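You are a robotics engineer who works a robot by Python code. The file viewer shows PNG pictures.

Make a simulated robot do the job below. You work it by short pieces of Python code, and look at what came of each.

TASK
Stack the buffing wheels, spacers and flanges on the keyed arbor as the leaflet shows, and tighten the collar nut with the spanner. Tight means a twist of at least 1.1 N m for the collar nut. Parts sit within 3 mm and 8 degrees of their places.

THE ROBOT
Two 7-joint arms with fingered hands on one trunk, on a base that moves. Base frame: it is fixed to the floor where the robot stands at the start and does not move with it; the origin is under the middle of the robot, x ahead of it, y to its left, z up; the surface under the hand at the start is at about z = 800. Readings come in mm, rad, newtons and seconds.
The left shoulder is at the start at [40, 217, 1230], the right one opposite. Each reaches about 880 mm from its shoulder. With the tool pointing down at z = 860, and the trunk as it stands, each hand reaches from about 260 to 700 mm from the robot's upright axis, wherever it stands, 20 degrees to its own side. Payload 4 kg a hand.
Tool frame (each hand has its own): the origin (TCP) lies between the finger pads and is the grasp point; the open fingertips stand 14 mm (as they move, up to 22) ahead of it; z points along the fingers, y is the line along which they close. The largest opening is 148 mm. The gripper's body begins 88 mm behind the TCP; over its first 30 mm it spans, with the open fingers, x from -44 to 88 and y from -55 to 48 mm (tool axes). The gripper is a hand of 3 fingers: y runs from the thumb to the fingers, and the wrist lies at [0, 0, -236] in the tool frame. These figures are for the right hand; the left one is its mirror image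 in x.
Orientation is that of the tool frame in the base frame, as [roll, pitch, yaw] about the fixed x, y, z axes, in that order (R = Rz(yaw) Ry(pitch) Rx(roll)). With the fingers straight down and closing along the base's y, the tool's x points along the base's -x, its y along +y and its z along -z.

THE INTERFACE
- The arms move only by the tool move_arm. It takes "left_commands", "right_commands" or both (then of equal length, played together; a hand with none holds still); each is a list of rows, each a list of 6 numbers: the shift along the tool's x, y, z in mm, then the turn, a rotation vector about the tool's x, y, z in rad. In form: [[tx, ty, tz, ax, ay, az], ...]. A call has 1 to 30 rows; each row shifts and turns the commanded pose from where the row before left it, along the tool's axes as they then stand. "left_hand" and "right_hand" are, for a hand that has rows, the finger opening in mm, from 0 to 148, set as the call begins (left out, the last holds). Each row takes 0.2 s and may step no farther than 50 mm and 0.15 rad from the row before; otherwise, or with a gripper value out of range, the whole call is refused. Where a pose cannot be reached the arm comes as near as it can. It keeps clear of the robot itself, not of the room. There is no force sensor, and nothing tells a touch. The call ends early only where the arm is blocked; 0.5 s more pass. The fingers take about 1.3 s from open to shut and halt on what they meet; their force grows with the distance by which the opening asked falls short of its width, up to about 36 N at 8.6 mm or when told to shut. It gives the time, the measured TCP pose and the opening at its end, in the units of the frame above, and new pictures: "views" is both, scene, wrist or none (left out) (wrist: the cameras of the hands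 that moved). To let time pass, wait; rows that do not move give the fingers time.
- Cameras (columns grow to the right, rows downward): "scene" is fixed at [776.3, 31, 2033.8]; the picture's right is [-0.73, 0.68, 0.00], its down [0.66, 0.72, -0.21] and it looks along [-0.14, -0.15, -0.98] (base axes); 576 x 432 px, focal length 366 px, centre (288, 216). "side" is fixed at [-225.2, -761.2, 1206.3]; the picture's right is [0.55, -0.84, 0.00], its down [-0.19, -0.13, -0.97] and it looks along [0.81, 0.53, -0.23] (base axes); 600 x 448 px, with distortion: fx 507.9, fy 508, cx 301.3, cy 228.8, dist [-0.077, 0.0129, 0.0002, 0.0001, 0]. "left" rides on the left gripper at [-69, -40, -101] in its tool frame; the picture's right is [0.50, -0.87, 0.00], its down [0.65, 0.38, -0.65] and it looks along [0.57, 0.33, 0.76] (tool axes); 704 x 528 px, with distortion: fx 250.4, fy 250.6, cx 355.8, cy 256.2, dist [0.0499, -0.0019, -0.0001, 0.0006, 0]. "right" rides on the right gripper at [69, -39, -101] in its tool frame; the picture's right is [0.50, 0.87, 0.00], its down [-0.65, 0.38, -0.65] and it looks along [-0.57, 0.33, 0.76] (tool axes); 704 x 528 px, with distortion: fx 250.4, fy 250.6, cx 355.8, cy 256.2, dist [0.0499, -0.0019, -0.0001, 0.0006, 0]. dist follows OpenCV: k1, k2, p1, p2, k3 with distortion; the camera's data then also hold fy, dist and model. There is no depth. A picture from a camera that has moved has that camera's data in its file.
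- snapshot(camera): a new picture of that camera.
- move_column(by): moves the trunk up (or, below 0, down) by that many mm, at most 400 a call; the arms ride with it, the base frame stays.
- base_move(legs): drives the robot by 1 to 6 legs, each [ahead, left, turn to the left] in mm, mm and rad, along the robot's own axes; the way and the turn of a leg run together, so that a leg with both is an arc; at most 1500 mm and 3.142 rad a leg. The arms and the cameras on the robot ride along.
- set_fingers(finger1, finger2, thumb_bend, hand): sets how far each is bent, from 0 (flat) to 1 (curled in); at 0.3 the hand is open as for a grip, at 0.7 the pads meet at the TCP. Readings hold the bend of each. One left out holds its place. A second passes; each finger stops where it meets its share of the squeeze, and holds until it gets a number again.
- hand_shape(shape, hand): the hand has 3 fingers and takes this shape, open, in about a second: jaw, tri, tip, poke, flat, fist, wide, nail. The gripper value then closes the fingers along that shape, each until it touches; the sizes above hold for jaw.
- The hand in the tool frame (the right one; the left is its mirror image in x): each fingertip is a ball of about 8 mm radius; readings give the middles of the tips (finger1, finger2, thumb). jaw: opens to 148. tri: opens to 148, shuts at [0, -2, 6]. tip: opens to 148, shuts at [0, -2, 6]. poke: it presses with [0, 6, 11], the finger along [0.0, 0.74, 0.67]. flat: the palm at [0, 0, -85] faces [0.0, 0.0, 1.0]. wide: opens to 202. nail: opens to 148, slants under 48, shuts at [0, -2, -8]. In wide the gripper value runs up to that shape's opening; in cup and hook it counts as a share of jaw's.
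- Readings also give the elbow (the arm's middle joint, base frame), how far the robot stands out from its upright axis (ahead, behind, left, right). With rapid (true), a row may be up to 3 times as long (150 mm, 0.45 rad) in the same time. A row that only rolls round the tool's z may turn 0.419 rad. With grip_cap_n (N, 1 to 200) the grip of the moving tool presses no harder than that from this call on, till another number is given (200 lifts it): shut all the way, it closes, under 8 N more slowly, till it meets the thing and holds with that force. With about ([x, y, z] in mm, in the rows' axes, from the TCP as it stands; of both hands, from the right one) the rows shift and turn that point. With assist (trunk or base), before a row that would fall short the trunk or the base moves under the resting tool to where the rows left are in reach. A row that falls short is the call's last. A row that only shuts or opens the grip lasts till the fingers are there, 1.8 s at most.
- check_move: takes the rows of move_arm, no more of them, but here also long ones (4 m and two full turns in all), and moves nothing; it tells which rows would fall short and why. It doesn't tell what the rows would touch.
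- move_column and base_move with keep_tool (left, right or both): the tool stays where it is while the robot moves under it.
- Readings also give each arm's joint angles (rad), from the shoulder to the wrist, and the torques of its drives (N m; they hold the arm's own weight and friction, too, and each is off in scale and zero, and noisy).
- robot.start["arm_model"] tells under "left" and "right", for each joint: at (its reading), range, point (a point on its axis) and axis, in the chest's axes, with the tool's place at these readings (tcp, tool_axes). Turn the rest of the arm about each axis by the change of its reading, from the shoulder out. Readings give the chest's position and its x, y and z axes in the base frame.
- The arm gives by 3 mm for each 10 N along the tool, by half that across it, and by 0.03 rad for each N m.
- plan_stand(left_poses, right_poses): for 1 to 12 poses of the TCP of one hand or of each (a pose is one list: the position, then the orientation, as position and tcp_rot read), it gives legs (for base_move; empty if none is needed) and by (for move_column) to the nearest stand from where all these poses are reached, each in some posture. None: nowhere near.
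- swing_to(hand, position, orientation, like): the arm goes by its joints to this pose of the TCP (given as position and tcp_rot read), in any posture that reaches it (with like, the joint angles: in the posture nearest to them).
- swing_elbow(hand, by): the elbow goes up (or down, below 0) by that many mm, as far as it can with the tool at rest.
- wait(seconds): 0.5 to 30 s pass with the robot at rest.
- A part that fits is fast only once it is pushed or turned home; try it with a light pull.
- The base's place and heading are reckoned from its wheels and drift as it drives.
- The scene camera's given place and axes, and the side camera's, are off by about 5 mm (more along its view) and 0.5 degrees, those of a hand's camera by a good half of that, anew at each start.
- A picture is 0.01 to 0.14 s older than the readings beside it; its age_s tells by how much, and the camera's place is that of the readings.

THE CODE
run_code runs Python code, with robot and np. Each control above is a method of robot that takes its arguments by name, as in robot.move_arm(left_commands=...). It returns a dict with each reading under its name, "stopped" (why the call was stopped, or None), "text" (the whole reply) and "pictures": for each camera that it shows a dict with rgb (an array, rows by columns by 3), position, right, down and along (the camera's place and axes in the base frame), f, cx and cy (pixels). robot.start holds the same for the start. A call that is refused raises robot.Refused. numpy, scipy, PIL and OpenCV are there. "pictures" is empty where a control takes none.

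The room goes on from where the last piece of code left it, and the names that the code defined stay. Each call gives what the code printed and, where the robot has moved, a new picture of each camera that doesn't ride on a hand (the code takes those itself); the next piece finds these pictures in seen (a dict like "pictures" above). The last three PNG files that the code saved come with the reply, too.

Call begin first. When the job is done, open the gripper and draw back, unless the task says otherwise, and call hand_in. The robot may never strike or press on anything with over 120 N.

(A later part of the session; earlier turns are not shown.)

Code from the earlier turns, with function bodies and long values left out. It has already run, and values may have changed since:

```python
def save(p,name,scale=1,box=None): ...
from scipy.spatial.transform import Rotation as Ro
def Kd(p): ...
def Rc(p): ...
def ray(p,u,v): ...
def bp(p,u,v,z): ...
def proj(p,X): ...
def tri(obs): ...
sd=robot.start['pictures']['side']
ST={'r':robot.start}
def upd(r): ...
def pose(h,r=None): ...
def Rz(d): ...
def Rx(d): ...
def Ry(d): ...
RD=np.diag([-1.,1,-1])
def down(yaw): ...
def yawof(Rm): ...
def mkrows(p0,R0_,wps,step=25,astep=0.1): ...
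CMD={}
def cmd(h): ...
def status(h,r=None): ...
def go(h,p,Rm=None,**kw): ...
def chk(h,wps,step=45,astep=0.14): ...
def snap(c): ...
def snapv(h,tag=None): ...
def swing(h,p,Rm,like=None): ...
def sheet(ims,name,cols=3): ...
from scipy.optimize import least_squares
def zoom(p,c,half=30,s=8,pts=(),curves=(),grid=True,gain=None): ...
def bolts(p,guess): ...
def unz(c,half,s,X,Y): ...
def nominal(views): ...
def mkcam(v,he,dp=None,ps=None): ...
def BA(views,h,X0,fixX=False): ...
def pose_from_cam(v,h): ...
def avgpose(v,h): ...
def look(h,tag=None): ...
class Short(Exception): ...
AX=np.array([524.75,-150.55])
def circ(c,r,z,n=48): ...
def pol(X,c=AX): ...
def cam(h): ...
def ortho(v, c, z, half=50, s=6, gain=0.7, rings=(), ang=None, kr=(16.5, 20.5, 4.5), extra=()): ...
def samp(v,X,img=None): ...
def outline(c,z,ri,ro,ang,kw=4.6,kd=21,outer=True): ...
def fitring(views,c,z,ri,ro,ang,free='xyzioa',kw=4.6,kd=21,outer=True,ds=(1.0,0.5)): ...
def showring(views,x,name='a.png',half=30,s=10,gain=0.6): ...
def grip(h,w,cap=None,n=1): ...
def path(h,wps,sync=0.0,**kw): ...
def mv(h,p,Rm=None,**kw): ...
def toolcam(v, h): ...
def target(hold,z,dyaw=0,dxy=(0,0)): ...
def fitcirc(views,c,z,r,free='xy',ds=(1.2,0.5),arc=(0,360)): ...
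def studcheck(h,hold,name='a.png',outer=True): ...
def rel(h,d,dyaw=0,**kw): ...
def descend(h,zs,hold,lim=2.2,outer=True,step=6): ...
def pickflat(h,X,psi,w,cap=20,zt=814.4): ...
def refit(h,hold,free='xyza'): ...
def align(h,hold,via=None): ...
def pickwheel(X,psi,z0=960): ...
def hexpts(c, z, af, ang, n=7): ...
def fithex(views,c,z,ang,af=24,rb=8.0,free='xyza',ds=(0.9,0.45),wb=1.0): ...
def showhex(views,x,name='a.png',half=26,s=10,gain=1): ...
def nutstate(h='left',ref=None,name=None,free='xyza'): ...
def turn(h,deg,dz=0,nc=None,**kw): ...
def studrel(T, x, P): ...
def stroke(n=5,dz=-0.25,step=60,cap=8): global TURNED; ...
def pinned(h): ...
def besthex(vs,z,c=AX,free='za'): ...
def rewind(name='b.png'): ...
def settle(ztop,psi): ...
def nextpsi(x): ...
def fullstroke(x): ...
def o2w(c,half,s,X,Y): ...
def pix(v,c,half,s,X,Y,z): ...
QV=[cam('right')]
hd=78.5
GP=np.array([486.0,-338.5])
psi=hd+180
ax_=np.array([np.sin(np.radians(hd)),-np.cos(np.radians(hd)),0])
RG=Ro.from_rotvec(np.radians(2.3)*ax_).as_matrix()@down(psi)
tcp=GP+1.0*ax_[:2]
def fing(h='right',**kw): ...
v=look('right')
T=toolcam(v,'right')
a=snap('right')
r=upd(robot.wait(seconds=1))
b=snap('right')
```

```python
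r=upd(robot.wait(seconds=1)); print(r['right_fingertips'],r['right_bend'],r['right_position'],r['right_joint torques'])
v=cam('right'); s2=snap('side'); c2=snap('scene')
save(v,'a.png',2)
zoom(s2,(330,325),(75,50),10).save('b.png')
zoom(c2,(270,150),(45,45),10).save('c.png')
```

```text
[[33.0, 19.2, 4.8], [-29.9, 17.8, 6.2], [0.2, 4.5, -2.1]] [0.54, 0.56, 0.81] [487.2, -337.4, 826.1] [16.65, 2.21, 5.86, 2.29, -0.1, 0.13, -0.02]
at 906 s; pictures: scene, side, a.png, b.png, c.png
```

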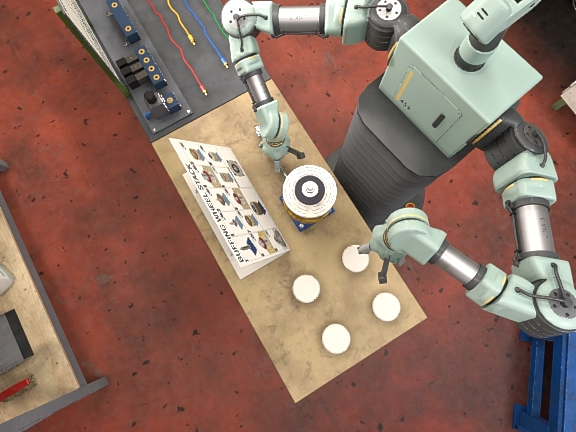

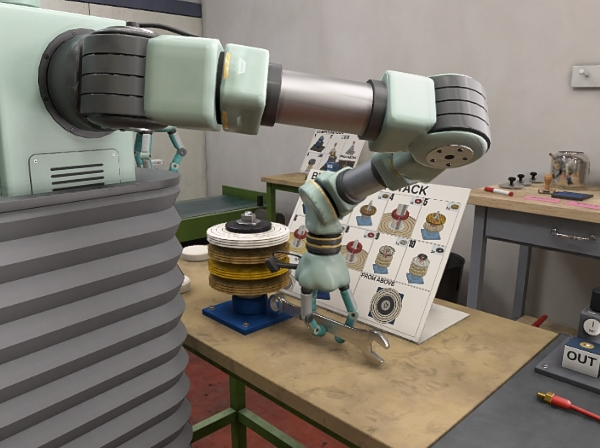

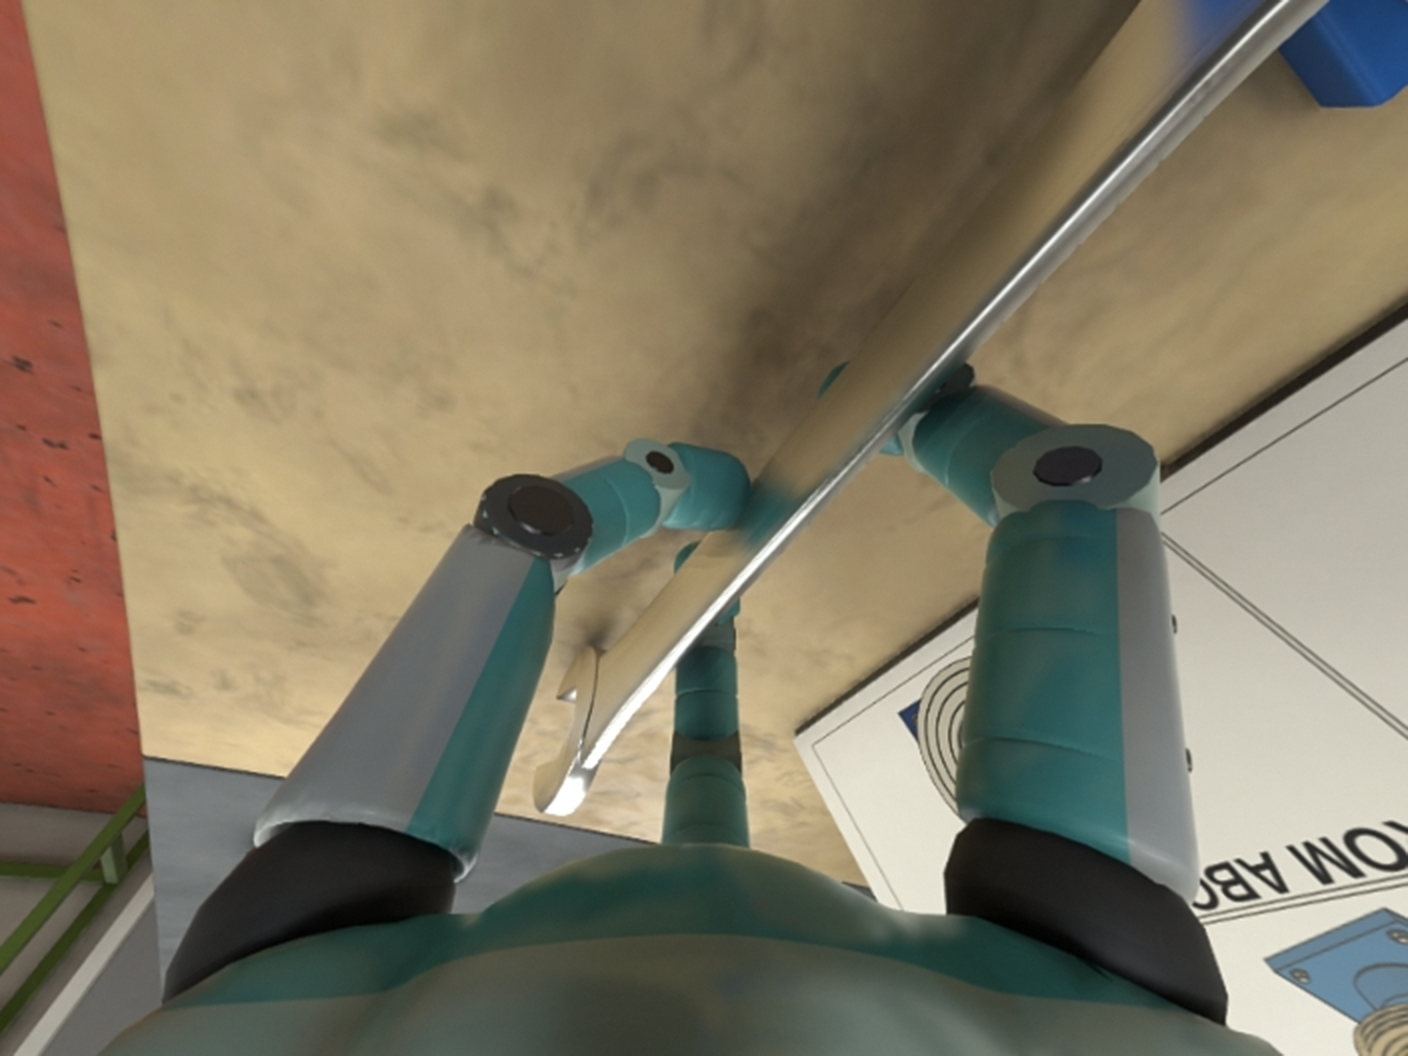

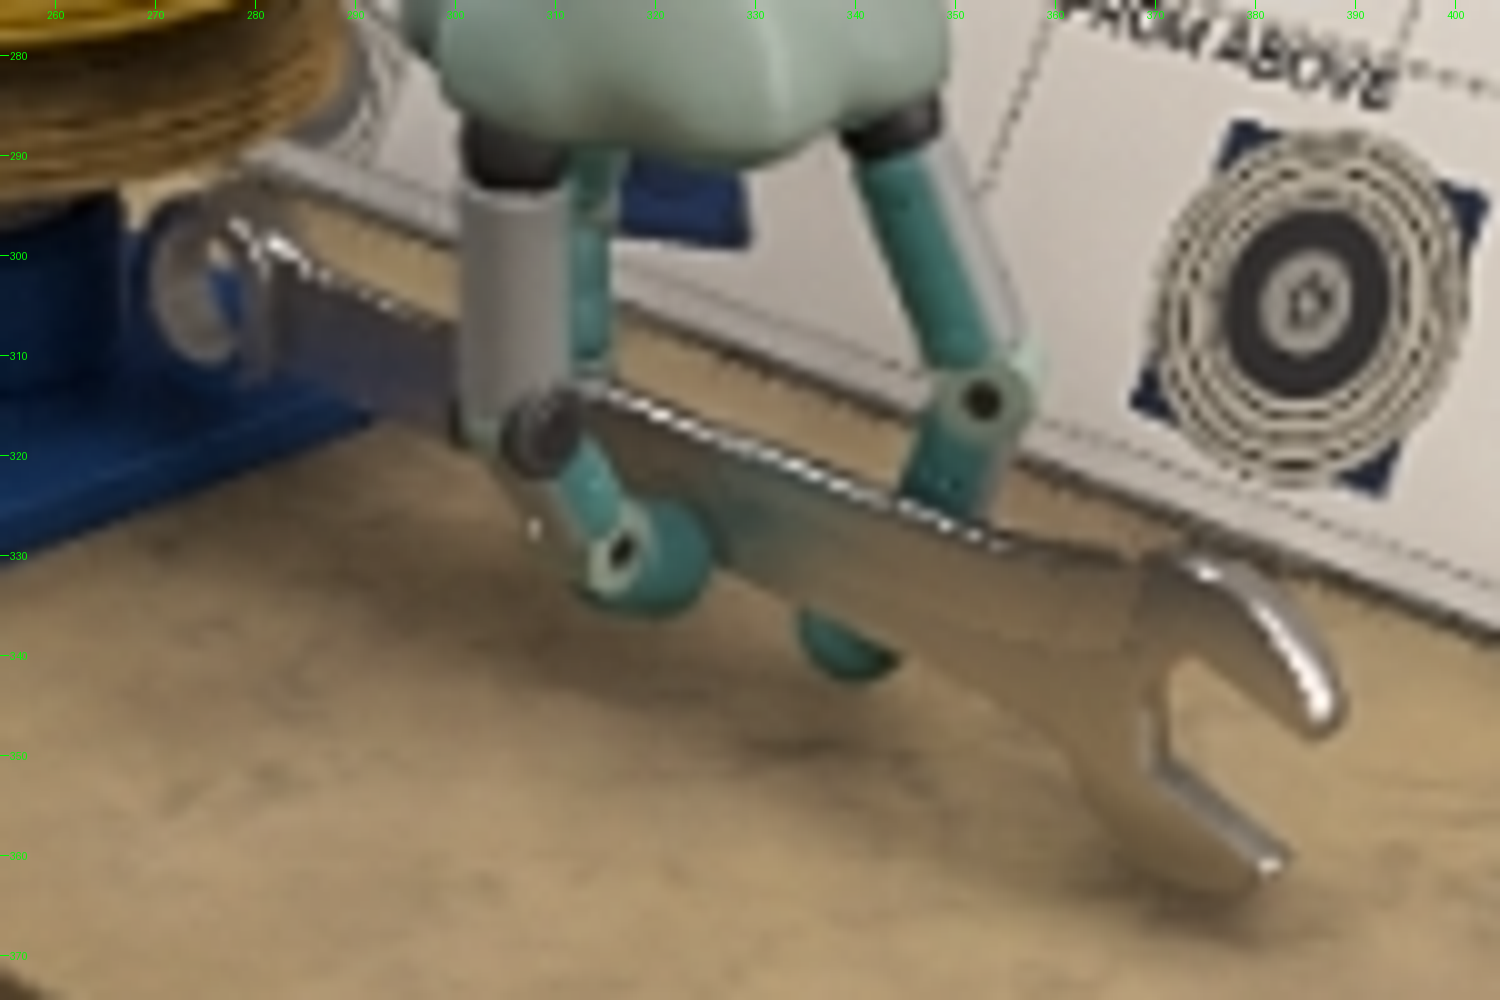

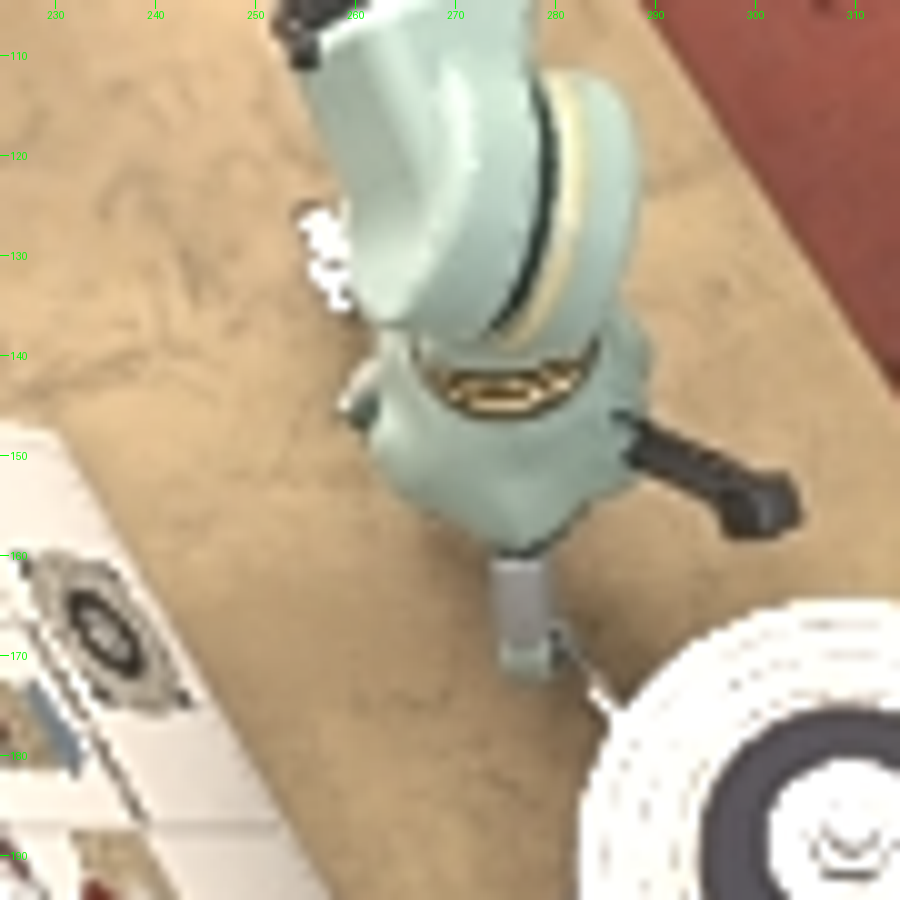

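```python
# bring the side camera into the arm's frame with points known in both
kn=[((436,-292.3,815.4),(281.5,341.3)),((540.46,-308.2,810.3),(320.7,325.2)),((522.6,-422.1,810.4),(371.6,343.6)),((375.27,-548.3,809.7),(407.3,407.8)),((400.3,-547.2,809.5),(413.5,397.3)),((386.8,-515.5,809.6),(389.5,395.5)),((524.75,-150.55,1014.5),(248.3,211.5)),((459.5,-192.7,813),(245,323.3)),((566.9,-216,813),(288.2,307.6)),((483,-85.2,813),(211,307))]
def sidecam(x,p=sd):
    q=dict(p); q['position']=np.array(sd['position'])+x[:3]; C=Ro.from_rotvec(x[3:]).as_matrix()@Rc(sd); q['right'],q['down'],q['along']=C.T; return q
f=lambda x: np.r_[(proj(sidecam(x),[k[0] for k in kn])-np.array([k[1] for k in kn])).ravel()/0.5,x[:3]/7,x[3:]/0.01]
SX=least_squares(f,np.zeros(6),x_scale=[1,1,1,.001,.001,.001]).x; print(SX*[1,1,1,57,57,57],f(SX)[:20]*0.5)
S2=sidecam(SX,s2); P,Rm=v['pose']
for nm,a,b in [('lower tip',(565/2,697/2),(382.3,361)),('upper tip',(541/2,785/2),(386.5,347.3))]:
    X,e=tri([(v,*a),(S2,*b)]); print(nm,X,Rm.T@(X-P),e)
def Rflat(th,up=1):
    e=-np.array([np.cos(np.radians(th)),np.sin(np.radians(th)),0]); x=-e; y=np.array([0,0,up*1.]); return np.c_[x,y,np.cross(x,y)]
def pl(th,up=1,z=1000,L=110): return [float(t) for t in np.r_[AX+L*np.array([np.cos(np.radians(th)),np.sin(np.radians(th))]),z,Ro.from_matrix(Rflat(th,up)).as_euler('xyz')]]
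for ths,up in [((225,200),1),((225,190,160),1),((270,240,215),-1),((300,270,240),-1)]:
    print(ths,up,robot.plan_stand(right_poses=[pl(t,up) for t in ths])['text'].replace('\n',' '))
```

```text
[ 1.    2.75  4.71 -0.56 -0.09 -0.2 ] [ 0.12 -0.5  -0.26 -0.31 -0.44 -0.03  0.33 -1.11 -0.02  0.9  -0.37  0.38 -0.26 -1.14  0.48  0.62 -0.1   0.84  0.56  0.4 ]
lower tip [ 468.82 -467.33  814.08] [-130.87    7.29    7.86] [array([0.1, 0.1]), array([-0. ,  0.1])]
upper tip [ 466.8  -475.07  843.23] [-137.85    6.86  -21.55] [array([-0.8, -2.7]), array([ 0.7, -1. ])]
(225, 200) 1 legs: [] by: -100.0
(225, 190, 160) 1 legs: [] by: 0.0
(270, 240, 215) -1 legs: [[-75.0, 75.0, 0.0]] by: 0.0
(300, 270, 240) -1 legs: [] by: 0.0
at 906 s; pictures: scene, side
```

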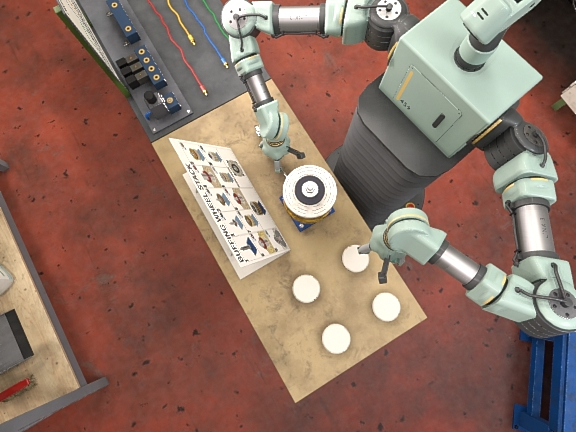

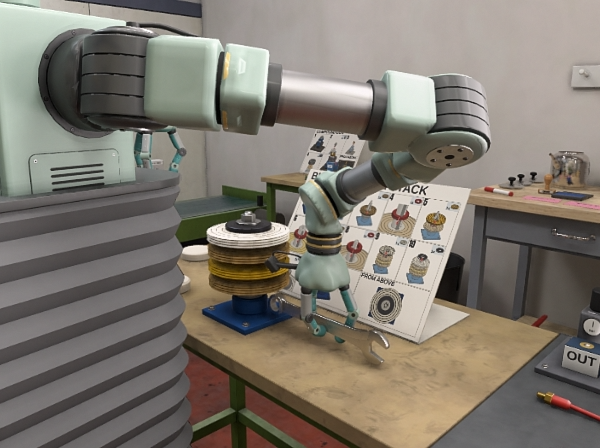

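```python
p,Rm=cmd('right'); RL=down(258.5)
go('right',p+[0,0,-3],RL,step=3,astep=0.02)
for k in range(5):
    r=rel('right',[0,0,-2],quiet=True); e=pose('right')[0]-CMD['right'][0]; print(r['right_position'],e,r['right_joint torques'],r['right_fingertips'])
    if e[2]>0.6 and k>=2: break
zoom(snap('side'),(330,330),(75,50),8).save('b.png'); save(snap('right'),'a.png',1.5)
```

```text
right t=906.9 p=[ 488.  -337.1  824.7] yaw=-101.4 tilt=0.2 w=22.2 q=[1.461, 0.867, -2.07, 2.094, -2.332, 1.319, -2.023] stop=None
   err [1.02 1.6  0.2 ] [-0.18  0.    0.11]
[486.6, -337.9, 822.2] [-0.38  0.8  -0.3 ] [16.13, 1.97, 5.41, 2.09, -0.16, 0.07, -0.03] [[33.0, 19.2, 4.8], [-29.9, 17.8, 6.2], [-0.3, 3.8, -0.8]]
[488.5, -337.7, 821.3] [1.52 1.   0.8 ] [16.09, 1.36, 5.34, 1.75, -0.15, 0.1, 0.01] [[33.3, 17.8, 5.3], [-29.9, 17.8, 6.2], [-0.3, 3.8, -0.8]]
[486.3, -339.2, 819.8] [-0.68 -0.5   1.3 ] [16.13, 2.41, 5.38, 1.65, -0.25, 0.16, -0.01] [[33.3, 17.8, 5.3], [-29.9, 17.8, 6.2], [0.1, 4.5, -1.9]]
at 908 s; pictures: scene, side, b.png, a.png
```

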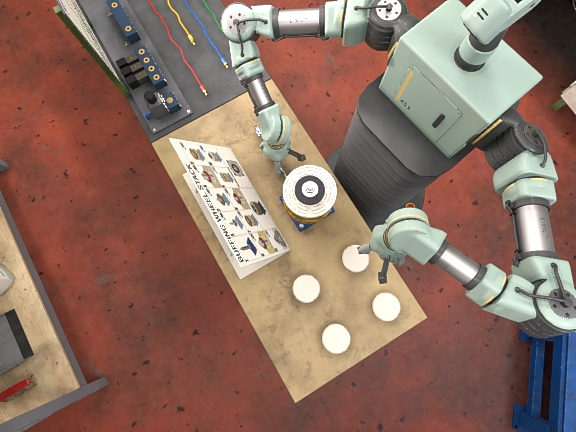

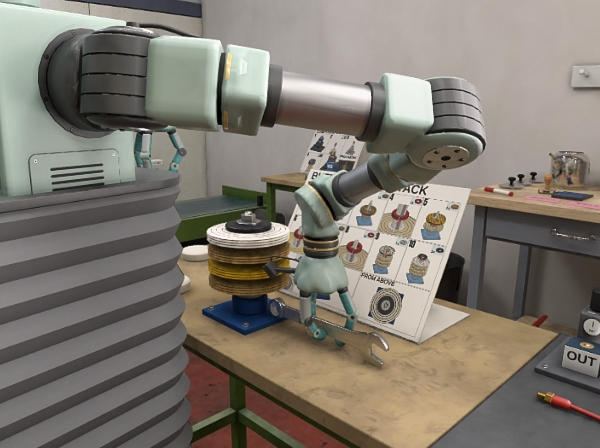

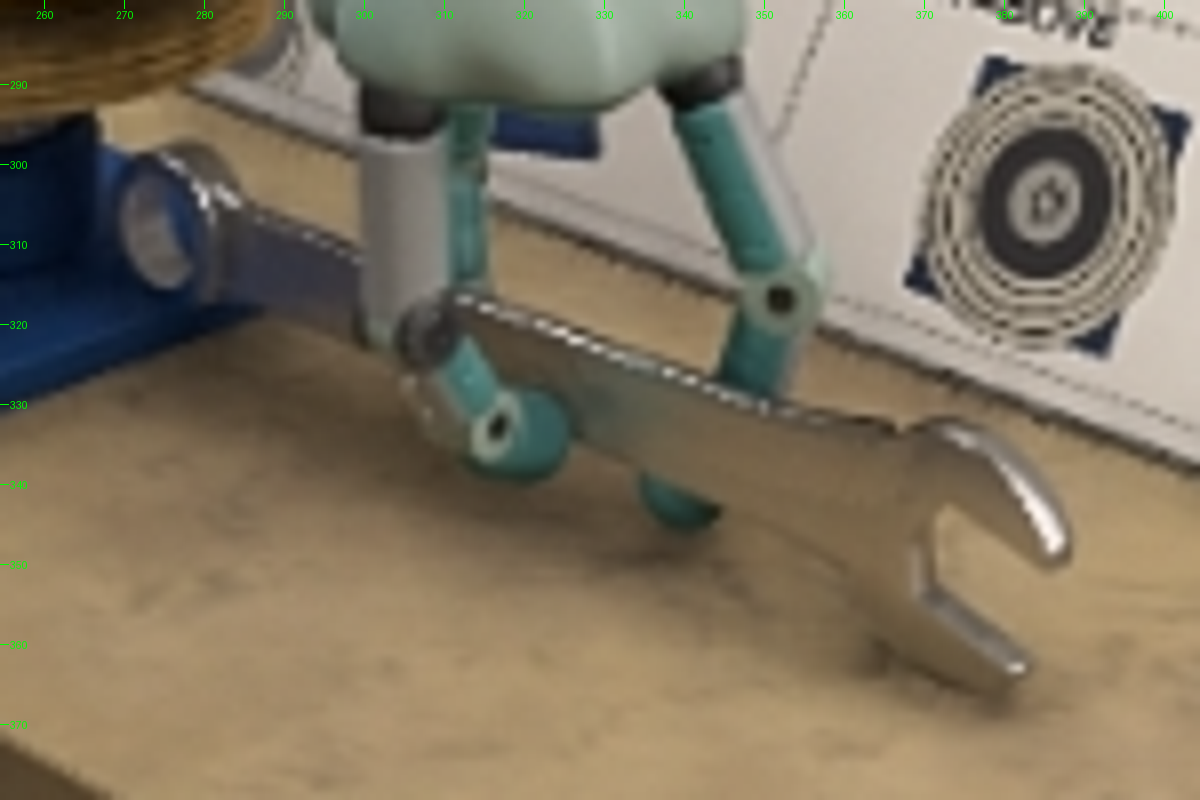

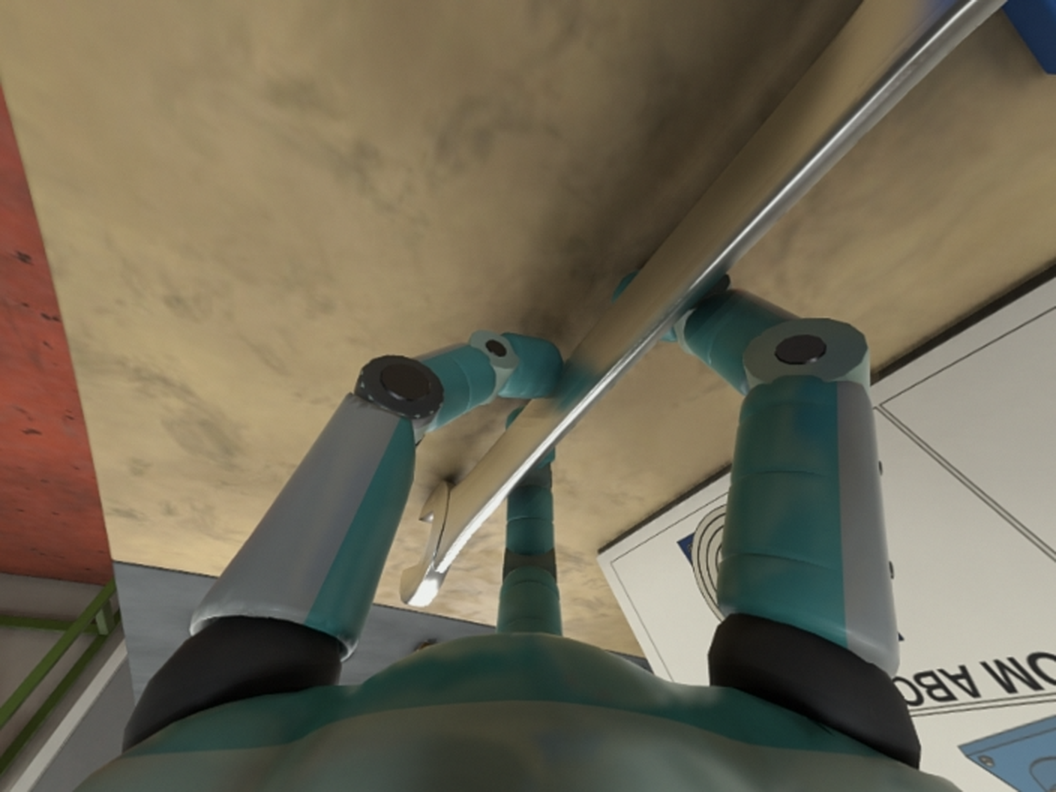

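```python
for k in range(5):
    r=rel('right',[0,0,-1.5],quiet=True); e=pose('right')[0]-CMD['right'][0]; print(r['right_position'],e,r['right_joint torques'],r['right_fingertips'])
    if r['right_joint torques'][0]<14.2: break
zoom(snap('side'),(330,330),(75,50),8).save('b.png'); save(snap('right'),'a.png',1.5)
```

```text
[486.2, -337.4, 819.2] [-0.78  1.3   2.2 ] [15.07, 1.31, 4.86, 1.53, -0.35, -0.06, 0.02] [[33.3, 17.8, 5.3], [-29.9, 17.8, 6.2], [0.1, 4.5, -1.9]]
[487.5, -337.2, 818.1] [0.52 1.5  2.6 ] [15.62, 1.35, 4.51, 1.27, -0.3, -0.07, -0.06] [[33.3, 17.8, 5.3], [-29.9, 17.8, 6.2], [0.1, 4.5, -1.9]]
[487.6, -335.9, 814.7] [0.62 2.8  0.7 ] [15.65, 1.48, 5.09, 1.43, -0.33, -0.05, 0.03] [[31.6, 17.7, 4.9], [-29.6, 15.3, 5.2], [0.1, 4.5, -1.9]]
[486.7, -338.2, 815.0] [-0.28  0.5   2.5 ] [15.01, 2.27, 4.23, 1.6, -0.25, 0.15, 0.03] [[31.6, 17.7, 4.9], [-29.6, 15.3, 5.2], [0.0, 5.3, -1.5]]
[486.6, -338.2, 814.8] [-0.38  0.5   3.8 ] [13.82, 2.12, 3.56, 0.8, -0.18, -0.03, -0.01] [[31.6, 17.7, 4.9], [-29.6, 15.3, 5.2], [0.0, 5.3, -1.5]]
at 911 s; pictures: scene, side, b.png, a.png
```

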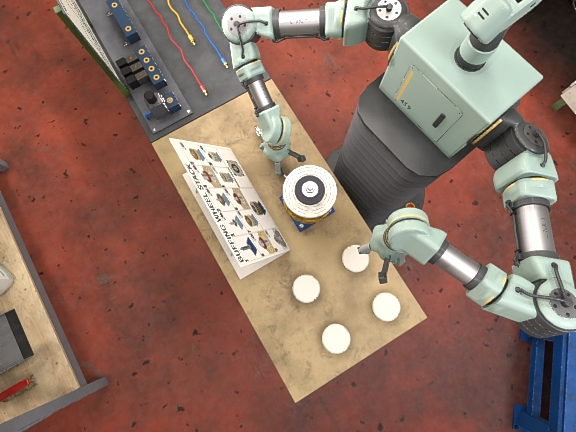

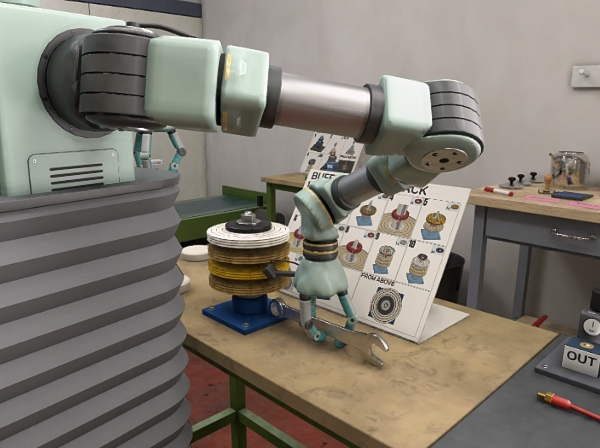

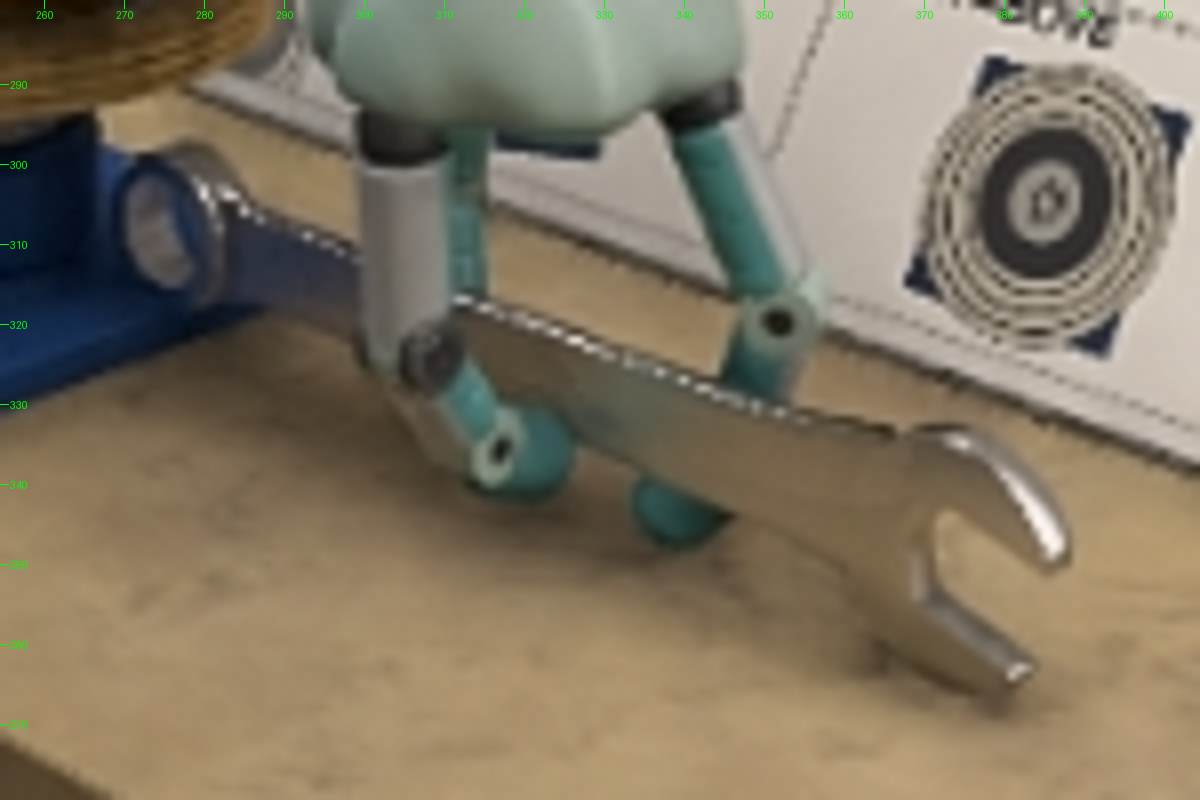

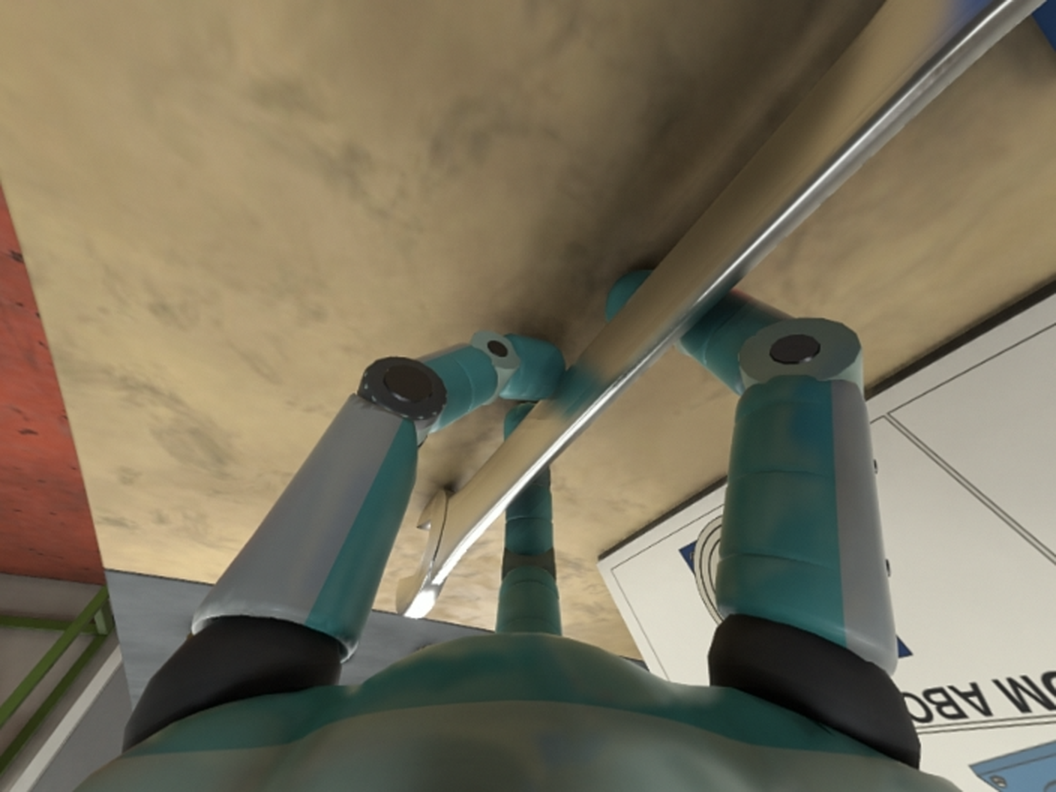

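```python
rel('right',[0,0,4],quiet=True)
fing(finger1=0.50,finger2=0.50,thumb_bend=0.67)
a=snap('side')
P=pose('right')[0]; p,Rm=cmd('right'); print(P,p)
go('right',[p[0]+2*ax_[0],p[1]+2*ax_[1],825],RL,step=2)
go('right',[p[0]+5*ax_[0],p[1]+5*ax_[1],832],RL,step=2)
b=snap('side'); v=cam('right')
sheet([zoom(q,(330,330),(75,50),7) for q in (a,b)],'b.png',1); save(v,'a.png',1.5); print(ST['r']['right_fingertips'])
```

```text
fingers {'finger1': 0.5, 'finger2': 0.5, 'thumb_bend': 0.67} [[39.1, 22.4, 5.2], [-38.9, 21.9, 6.1], [0.2, -9.5, 7.9]] [0.5, 0.5, 0.7] 36.0 [487.4, -337.3, 817.3]
[ 487.4 -337.3  817.3] [ 486.98 -338.7   815.  ]
right t=915.4 p=[ 489.8 -337.2  823.9] yaw=-101.4 tilt=0.4 w=38.1 q=[1.463, 0.864, -2.068, 2.089, -2.328, 1.321, -2.028] stop=None
   err [ 0.86  1.9  -1.1 ] [-0.37 -0.08  0.05]
right t=916.6 p=[ 491.4 -337.1  831.1] yaw=-101.4 tilt=0.4 w=38.5 q=[1.478, 0.867, -2.065, 2.091, -2.311, 1.33, -2.042] stop=None
   err [-0.48  2.6  -0.9 ] [-0.37 -0.08  0.05]
[[39.1, 22.4, 5.2], [-39.8, 22.8, 5.4], [0.4, -13.5, 5.5]]
at 917 s; pictures: scene, side, b.png, a.png
```

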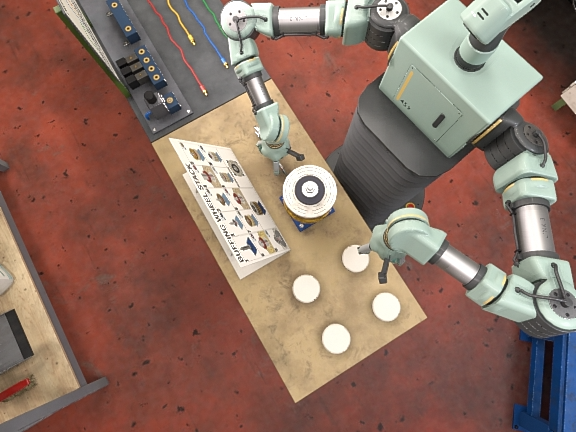

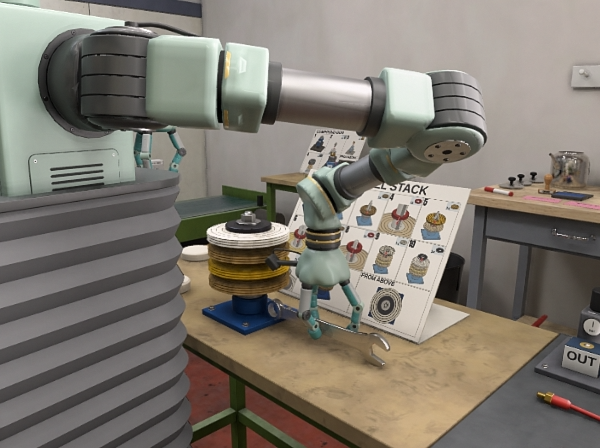

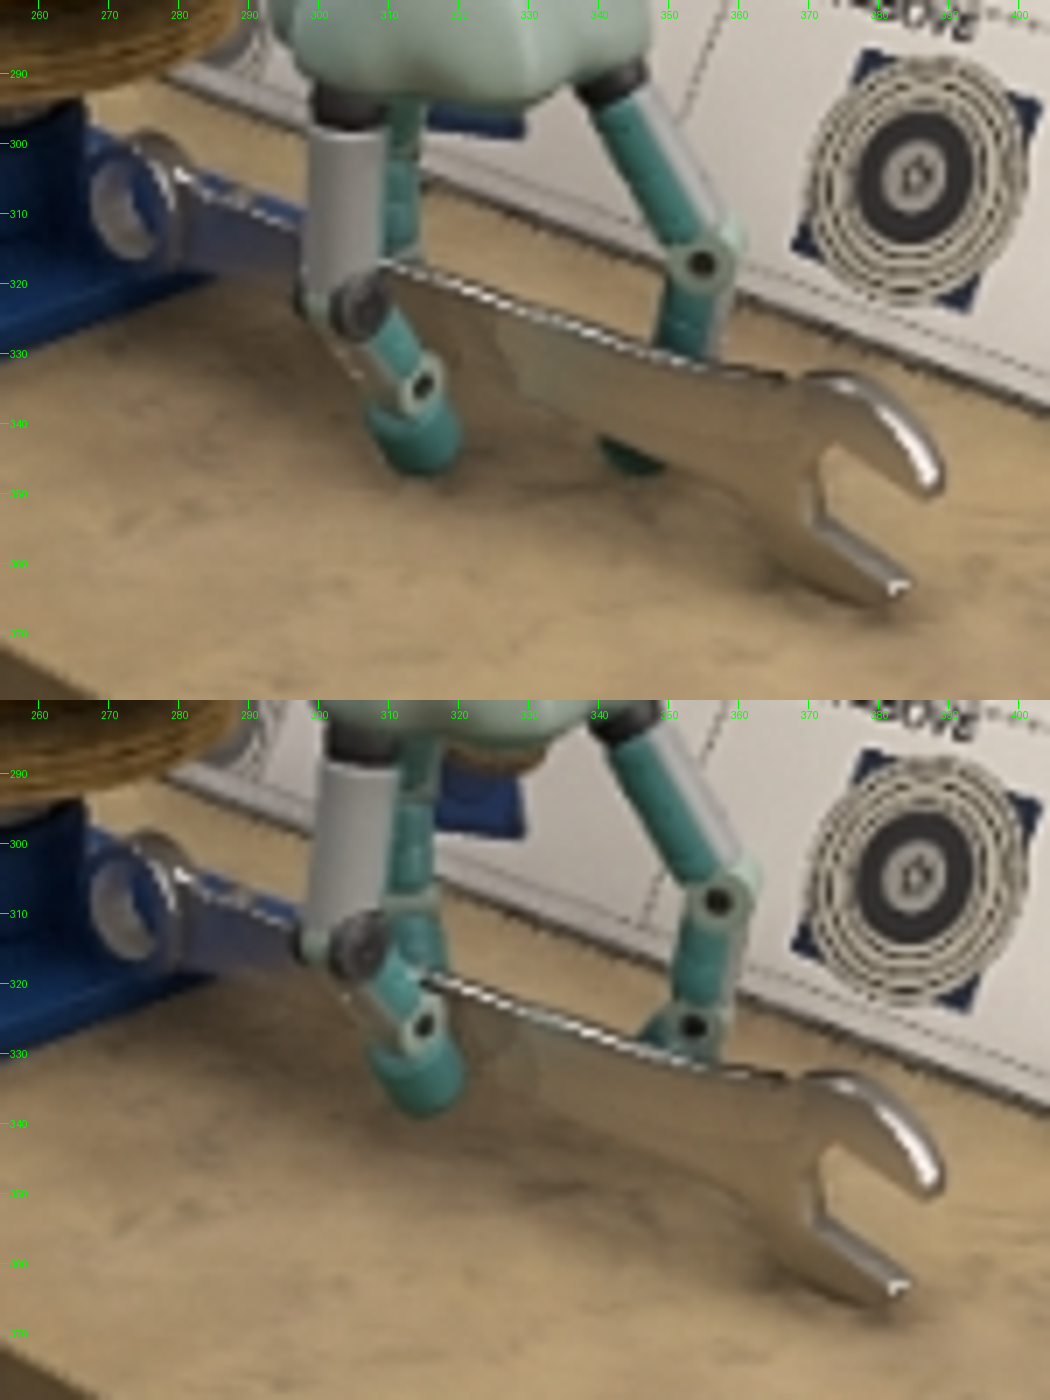

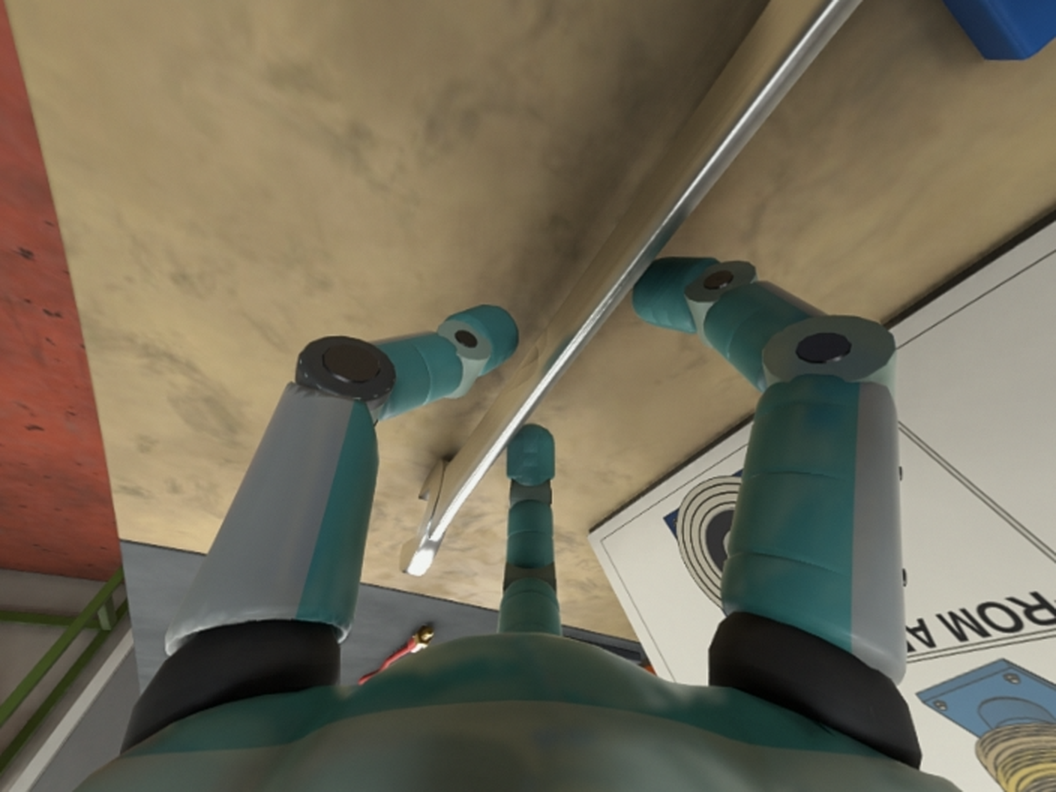

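```python
T=toolcam(v,'right'); S2=sidecam(SX,b); P,Rm=v['pose']
# top edge of the handle: bright line in both cameras
A1=bp(T,700/1.5,185/1.5,8); A2=bp(T,500/1.5,442/1.5,8); print(A1,A2)
ims=[ortho(T,(10,0),8,70,5,0.8,extra=[(t,y) for t in range(-60,81,10) for y in (0,10)])]
for zt in (5,8,11):
    Q=[P+Rm@(RD@bp(T,u/1.5,w/1.5,zt)) for u,w in[(640,262),(560,365),(500,442)]]
    print(zt,[RD@(Rm.T@(q-P)) for q in Q][1]); ims.append(zoom(S2,(335,325),(35,25),10,pts=proj(S2,Q)))
sheet(ims,'a.png',2)
```

```text
[-67.81   5.     8.  ] [32.04  5.72  8.  ]
5 [-8.27  6.87  5.  ]
8 [-10.16   5.47   8.  ]
11 [-12.04   4.08  11.  ]
at 917 s; pictures: a.png
```

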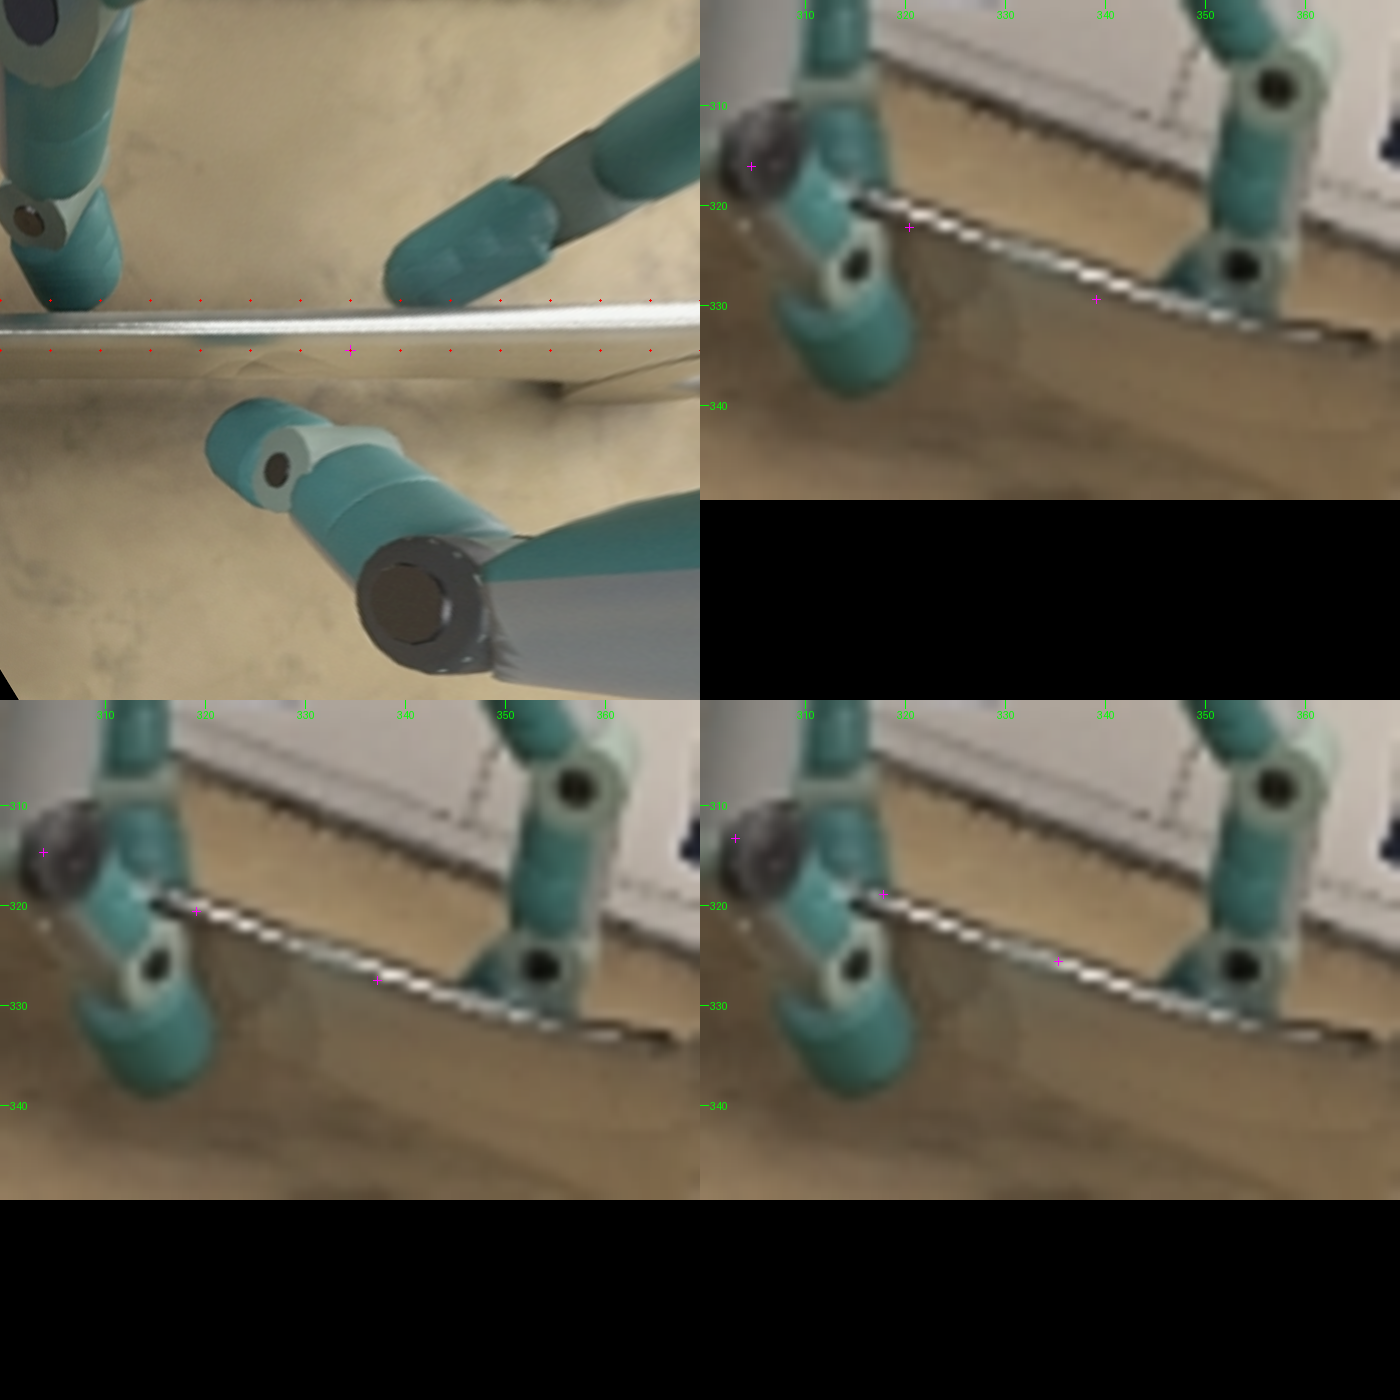

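```python
rel('right',[2*ax_[0],2*ax_[1],3.5],step=2)
fing(finger1=0.56,finger2=0.56,thumb_bend=0.68)
fing(finger1=0.605,finger2=0.605)
fing(thumb_bend=0.74); r=upd(robot.wait(seconds=1.5)); print(r['right_fingertips'],r['right_bend'],r['right_position'],r['right_joint torques'])
ims=[zoom(snap('right'),(340,265),(100,130),3,grid=False)]; sides=[zoom(snap('side'),(330,330),(75,50),7)]
for dz in (-3,-3,6):
    r=rel('right',[0,0,dz],step=2,quiet=True,tol=9); print(r['right_position'],pose('right')[0]-CMD['right'][0],r['right_joint torques'],r['right_fingertips'])
rel('right',[0,0,12],step=3,tol=8); r=upd(robot.wait(seconds=1)); print(r['right_fingertips'],r['right_joint torques'])
ims.append(zoom(snap('right'),(340,265),(100,130),3,grid=False)); sides.append(zoom(snap('side'),(330,330),(75,50),7))
sheet(ims,'a.png',2); sheet(sides,'b.png',1)
```

```text
right t=918.0 p=[ 493.7 -338.3  834.7] yaw=-101.4 tilt=0.4 w=38.5 q=[1.487, 0.867, -2.061, 2.089, -2.302, 1.333, -2.049] stop=None
   err [-0.14  1.79 -0.8 ] [-0.37 -0.08  0.05]
fingers {'finger1': 0.56, 'finger2': 0.56, 'thumb_bend': 0.68} [[28.5, 16.8, 4.7], [-28.9, 16.8, 6.3], [0.1, -12.0, 5.6]] [0.56, 0.56, 0.68] 26.1 [494.5, -338.8, 835.7]
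fingers {'finger1': 0.605, 'finger2': 0.605} [[23.4, 12.9, 5.3], [-22.6, 13.9, 5.4], [0.1, -12.0, 5.6]] [0.6, 0.6, 0.68] 18.9 [494.6, -338.9, 835.7]
fingers {'thumb_bend': 0.74} [[23.0, 15.2, 7.0], [-23.8, 15.1, 7.0], [0.7, -2.6, 2.9]] [0.59, 0.59, 0.72] 14.6 [494.4, -338.8, 836.0]
[[23.0, 15.2, 7.0], [-23.8, 15.1, 7.0], [-0.3, -2.3, 3.6]] [0.59, 0.59, 0.72] [494.4, -338.8, 836.0] [15.39, 1.71, 4.44, 1.84, -0.06, 0.24, 0.06]
[494.5, -338.3, 833.2] [0.66 1.79 0.7 ] [14.42, 1.87, 4.21, 1.29, -0.14, 0.26, -0.1] [[23.1, 13.9, 4.9], [-23.4, 14.2, 4.7], [-0.7, -5.9, 2.0]]
[494.7, -339.3, 834.5] [0.86 0.79 5.  ] [13.46, 1.82, 3.42, 0.0, -0.64, 0.05, -0.04] [[23.3, 12.9, 5.0], [-23.3, 12.8, 4.8], [0.0, -5.2, 3.4]]
[495.3, -337.8, 833.8] [ 1.46  2.29 -1.7 ] [16.67, 2.25, 5.13, 1.61, -0.3, 0.25, 0.0] [[23.3, 12.9, 5.0], [-23.5, 12.4, 5.1], [-0.1, -6.7, 4.9]]
right t=926.2 p=[ 493.8 -339.5  848.4] yaw=-101.4 tilt=0.5 w=14.6 q=[1.517, 0.88, -2.056, 2.11, -2.285, 1.356, -2.059] stop=None
   err [-0.04  0.59  0.9 ] [-0.45 -0.18  0.11]
[[23.3, 12.9, 5.0], [-23.5, 12.4, 5.1], [-0.1, -6.7, 4.9]] [16.91, 1.1, 5.66, 2.04, -0.11, 0.17, -0.04]
at 927 s; pictures: scene, side, a.png, b.png
```

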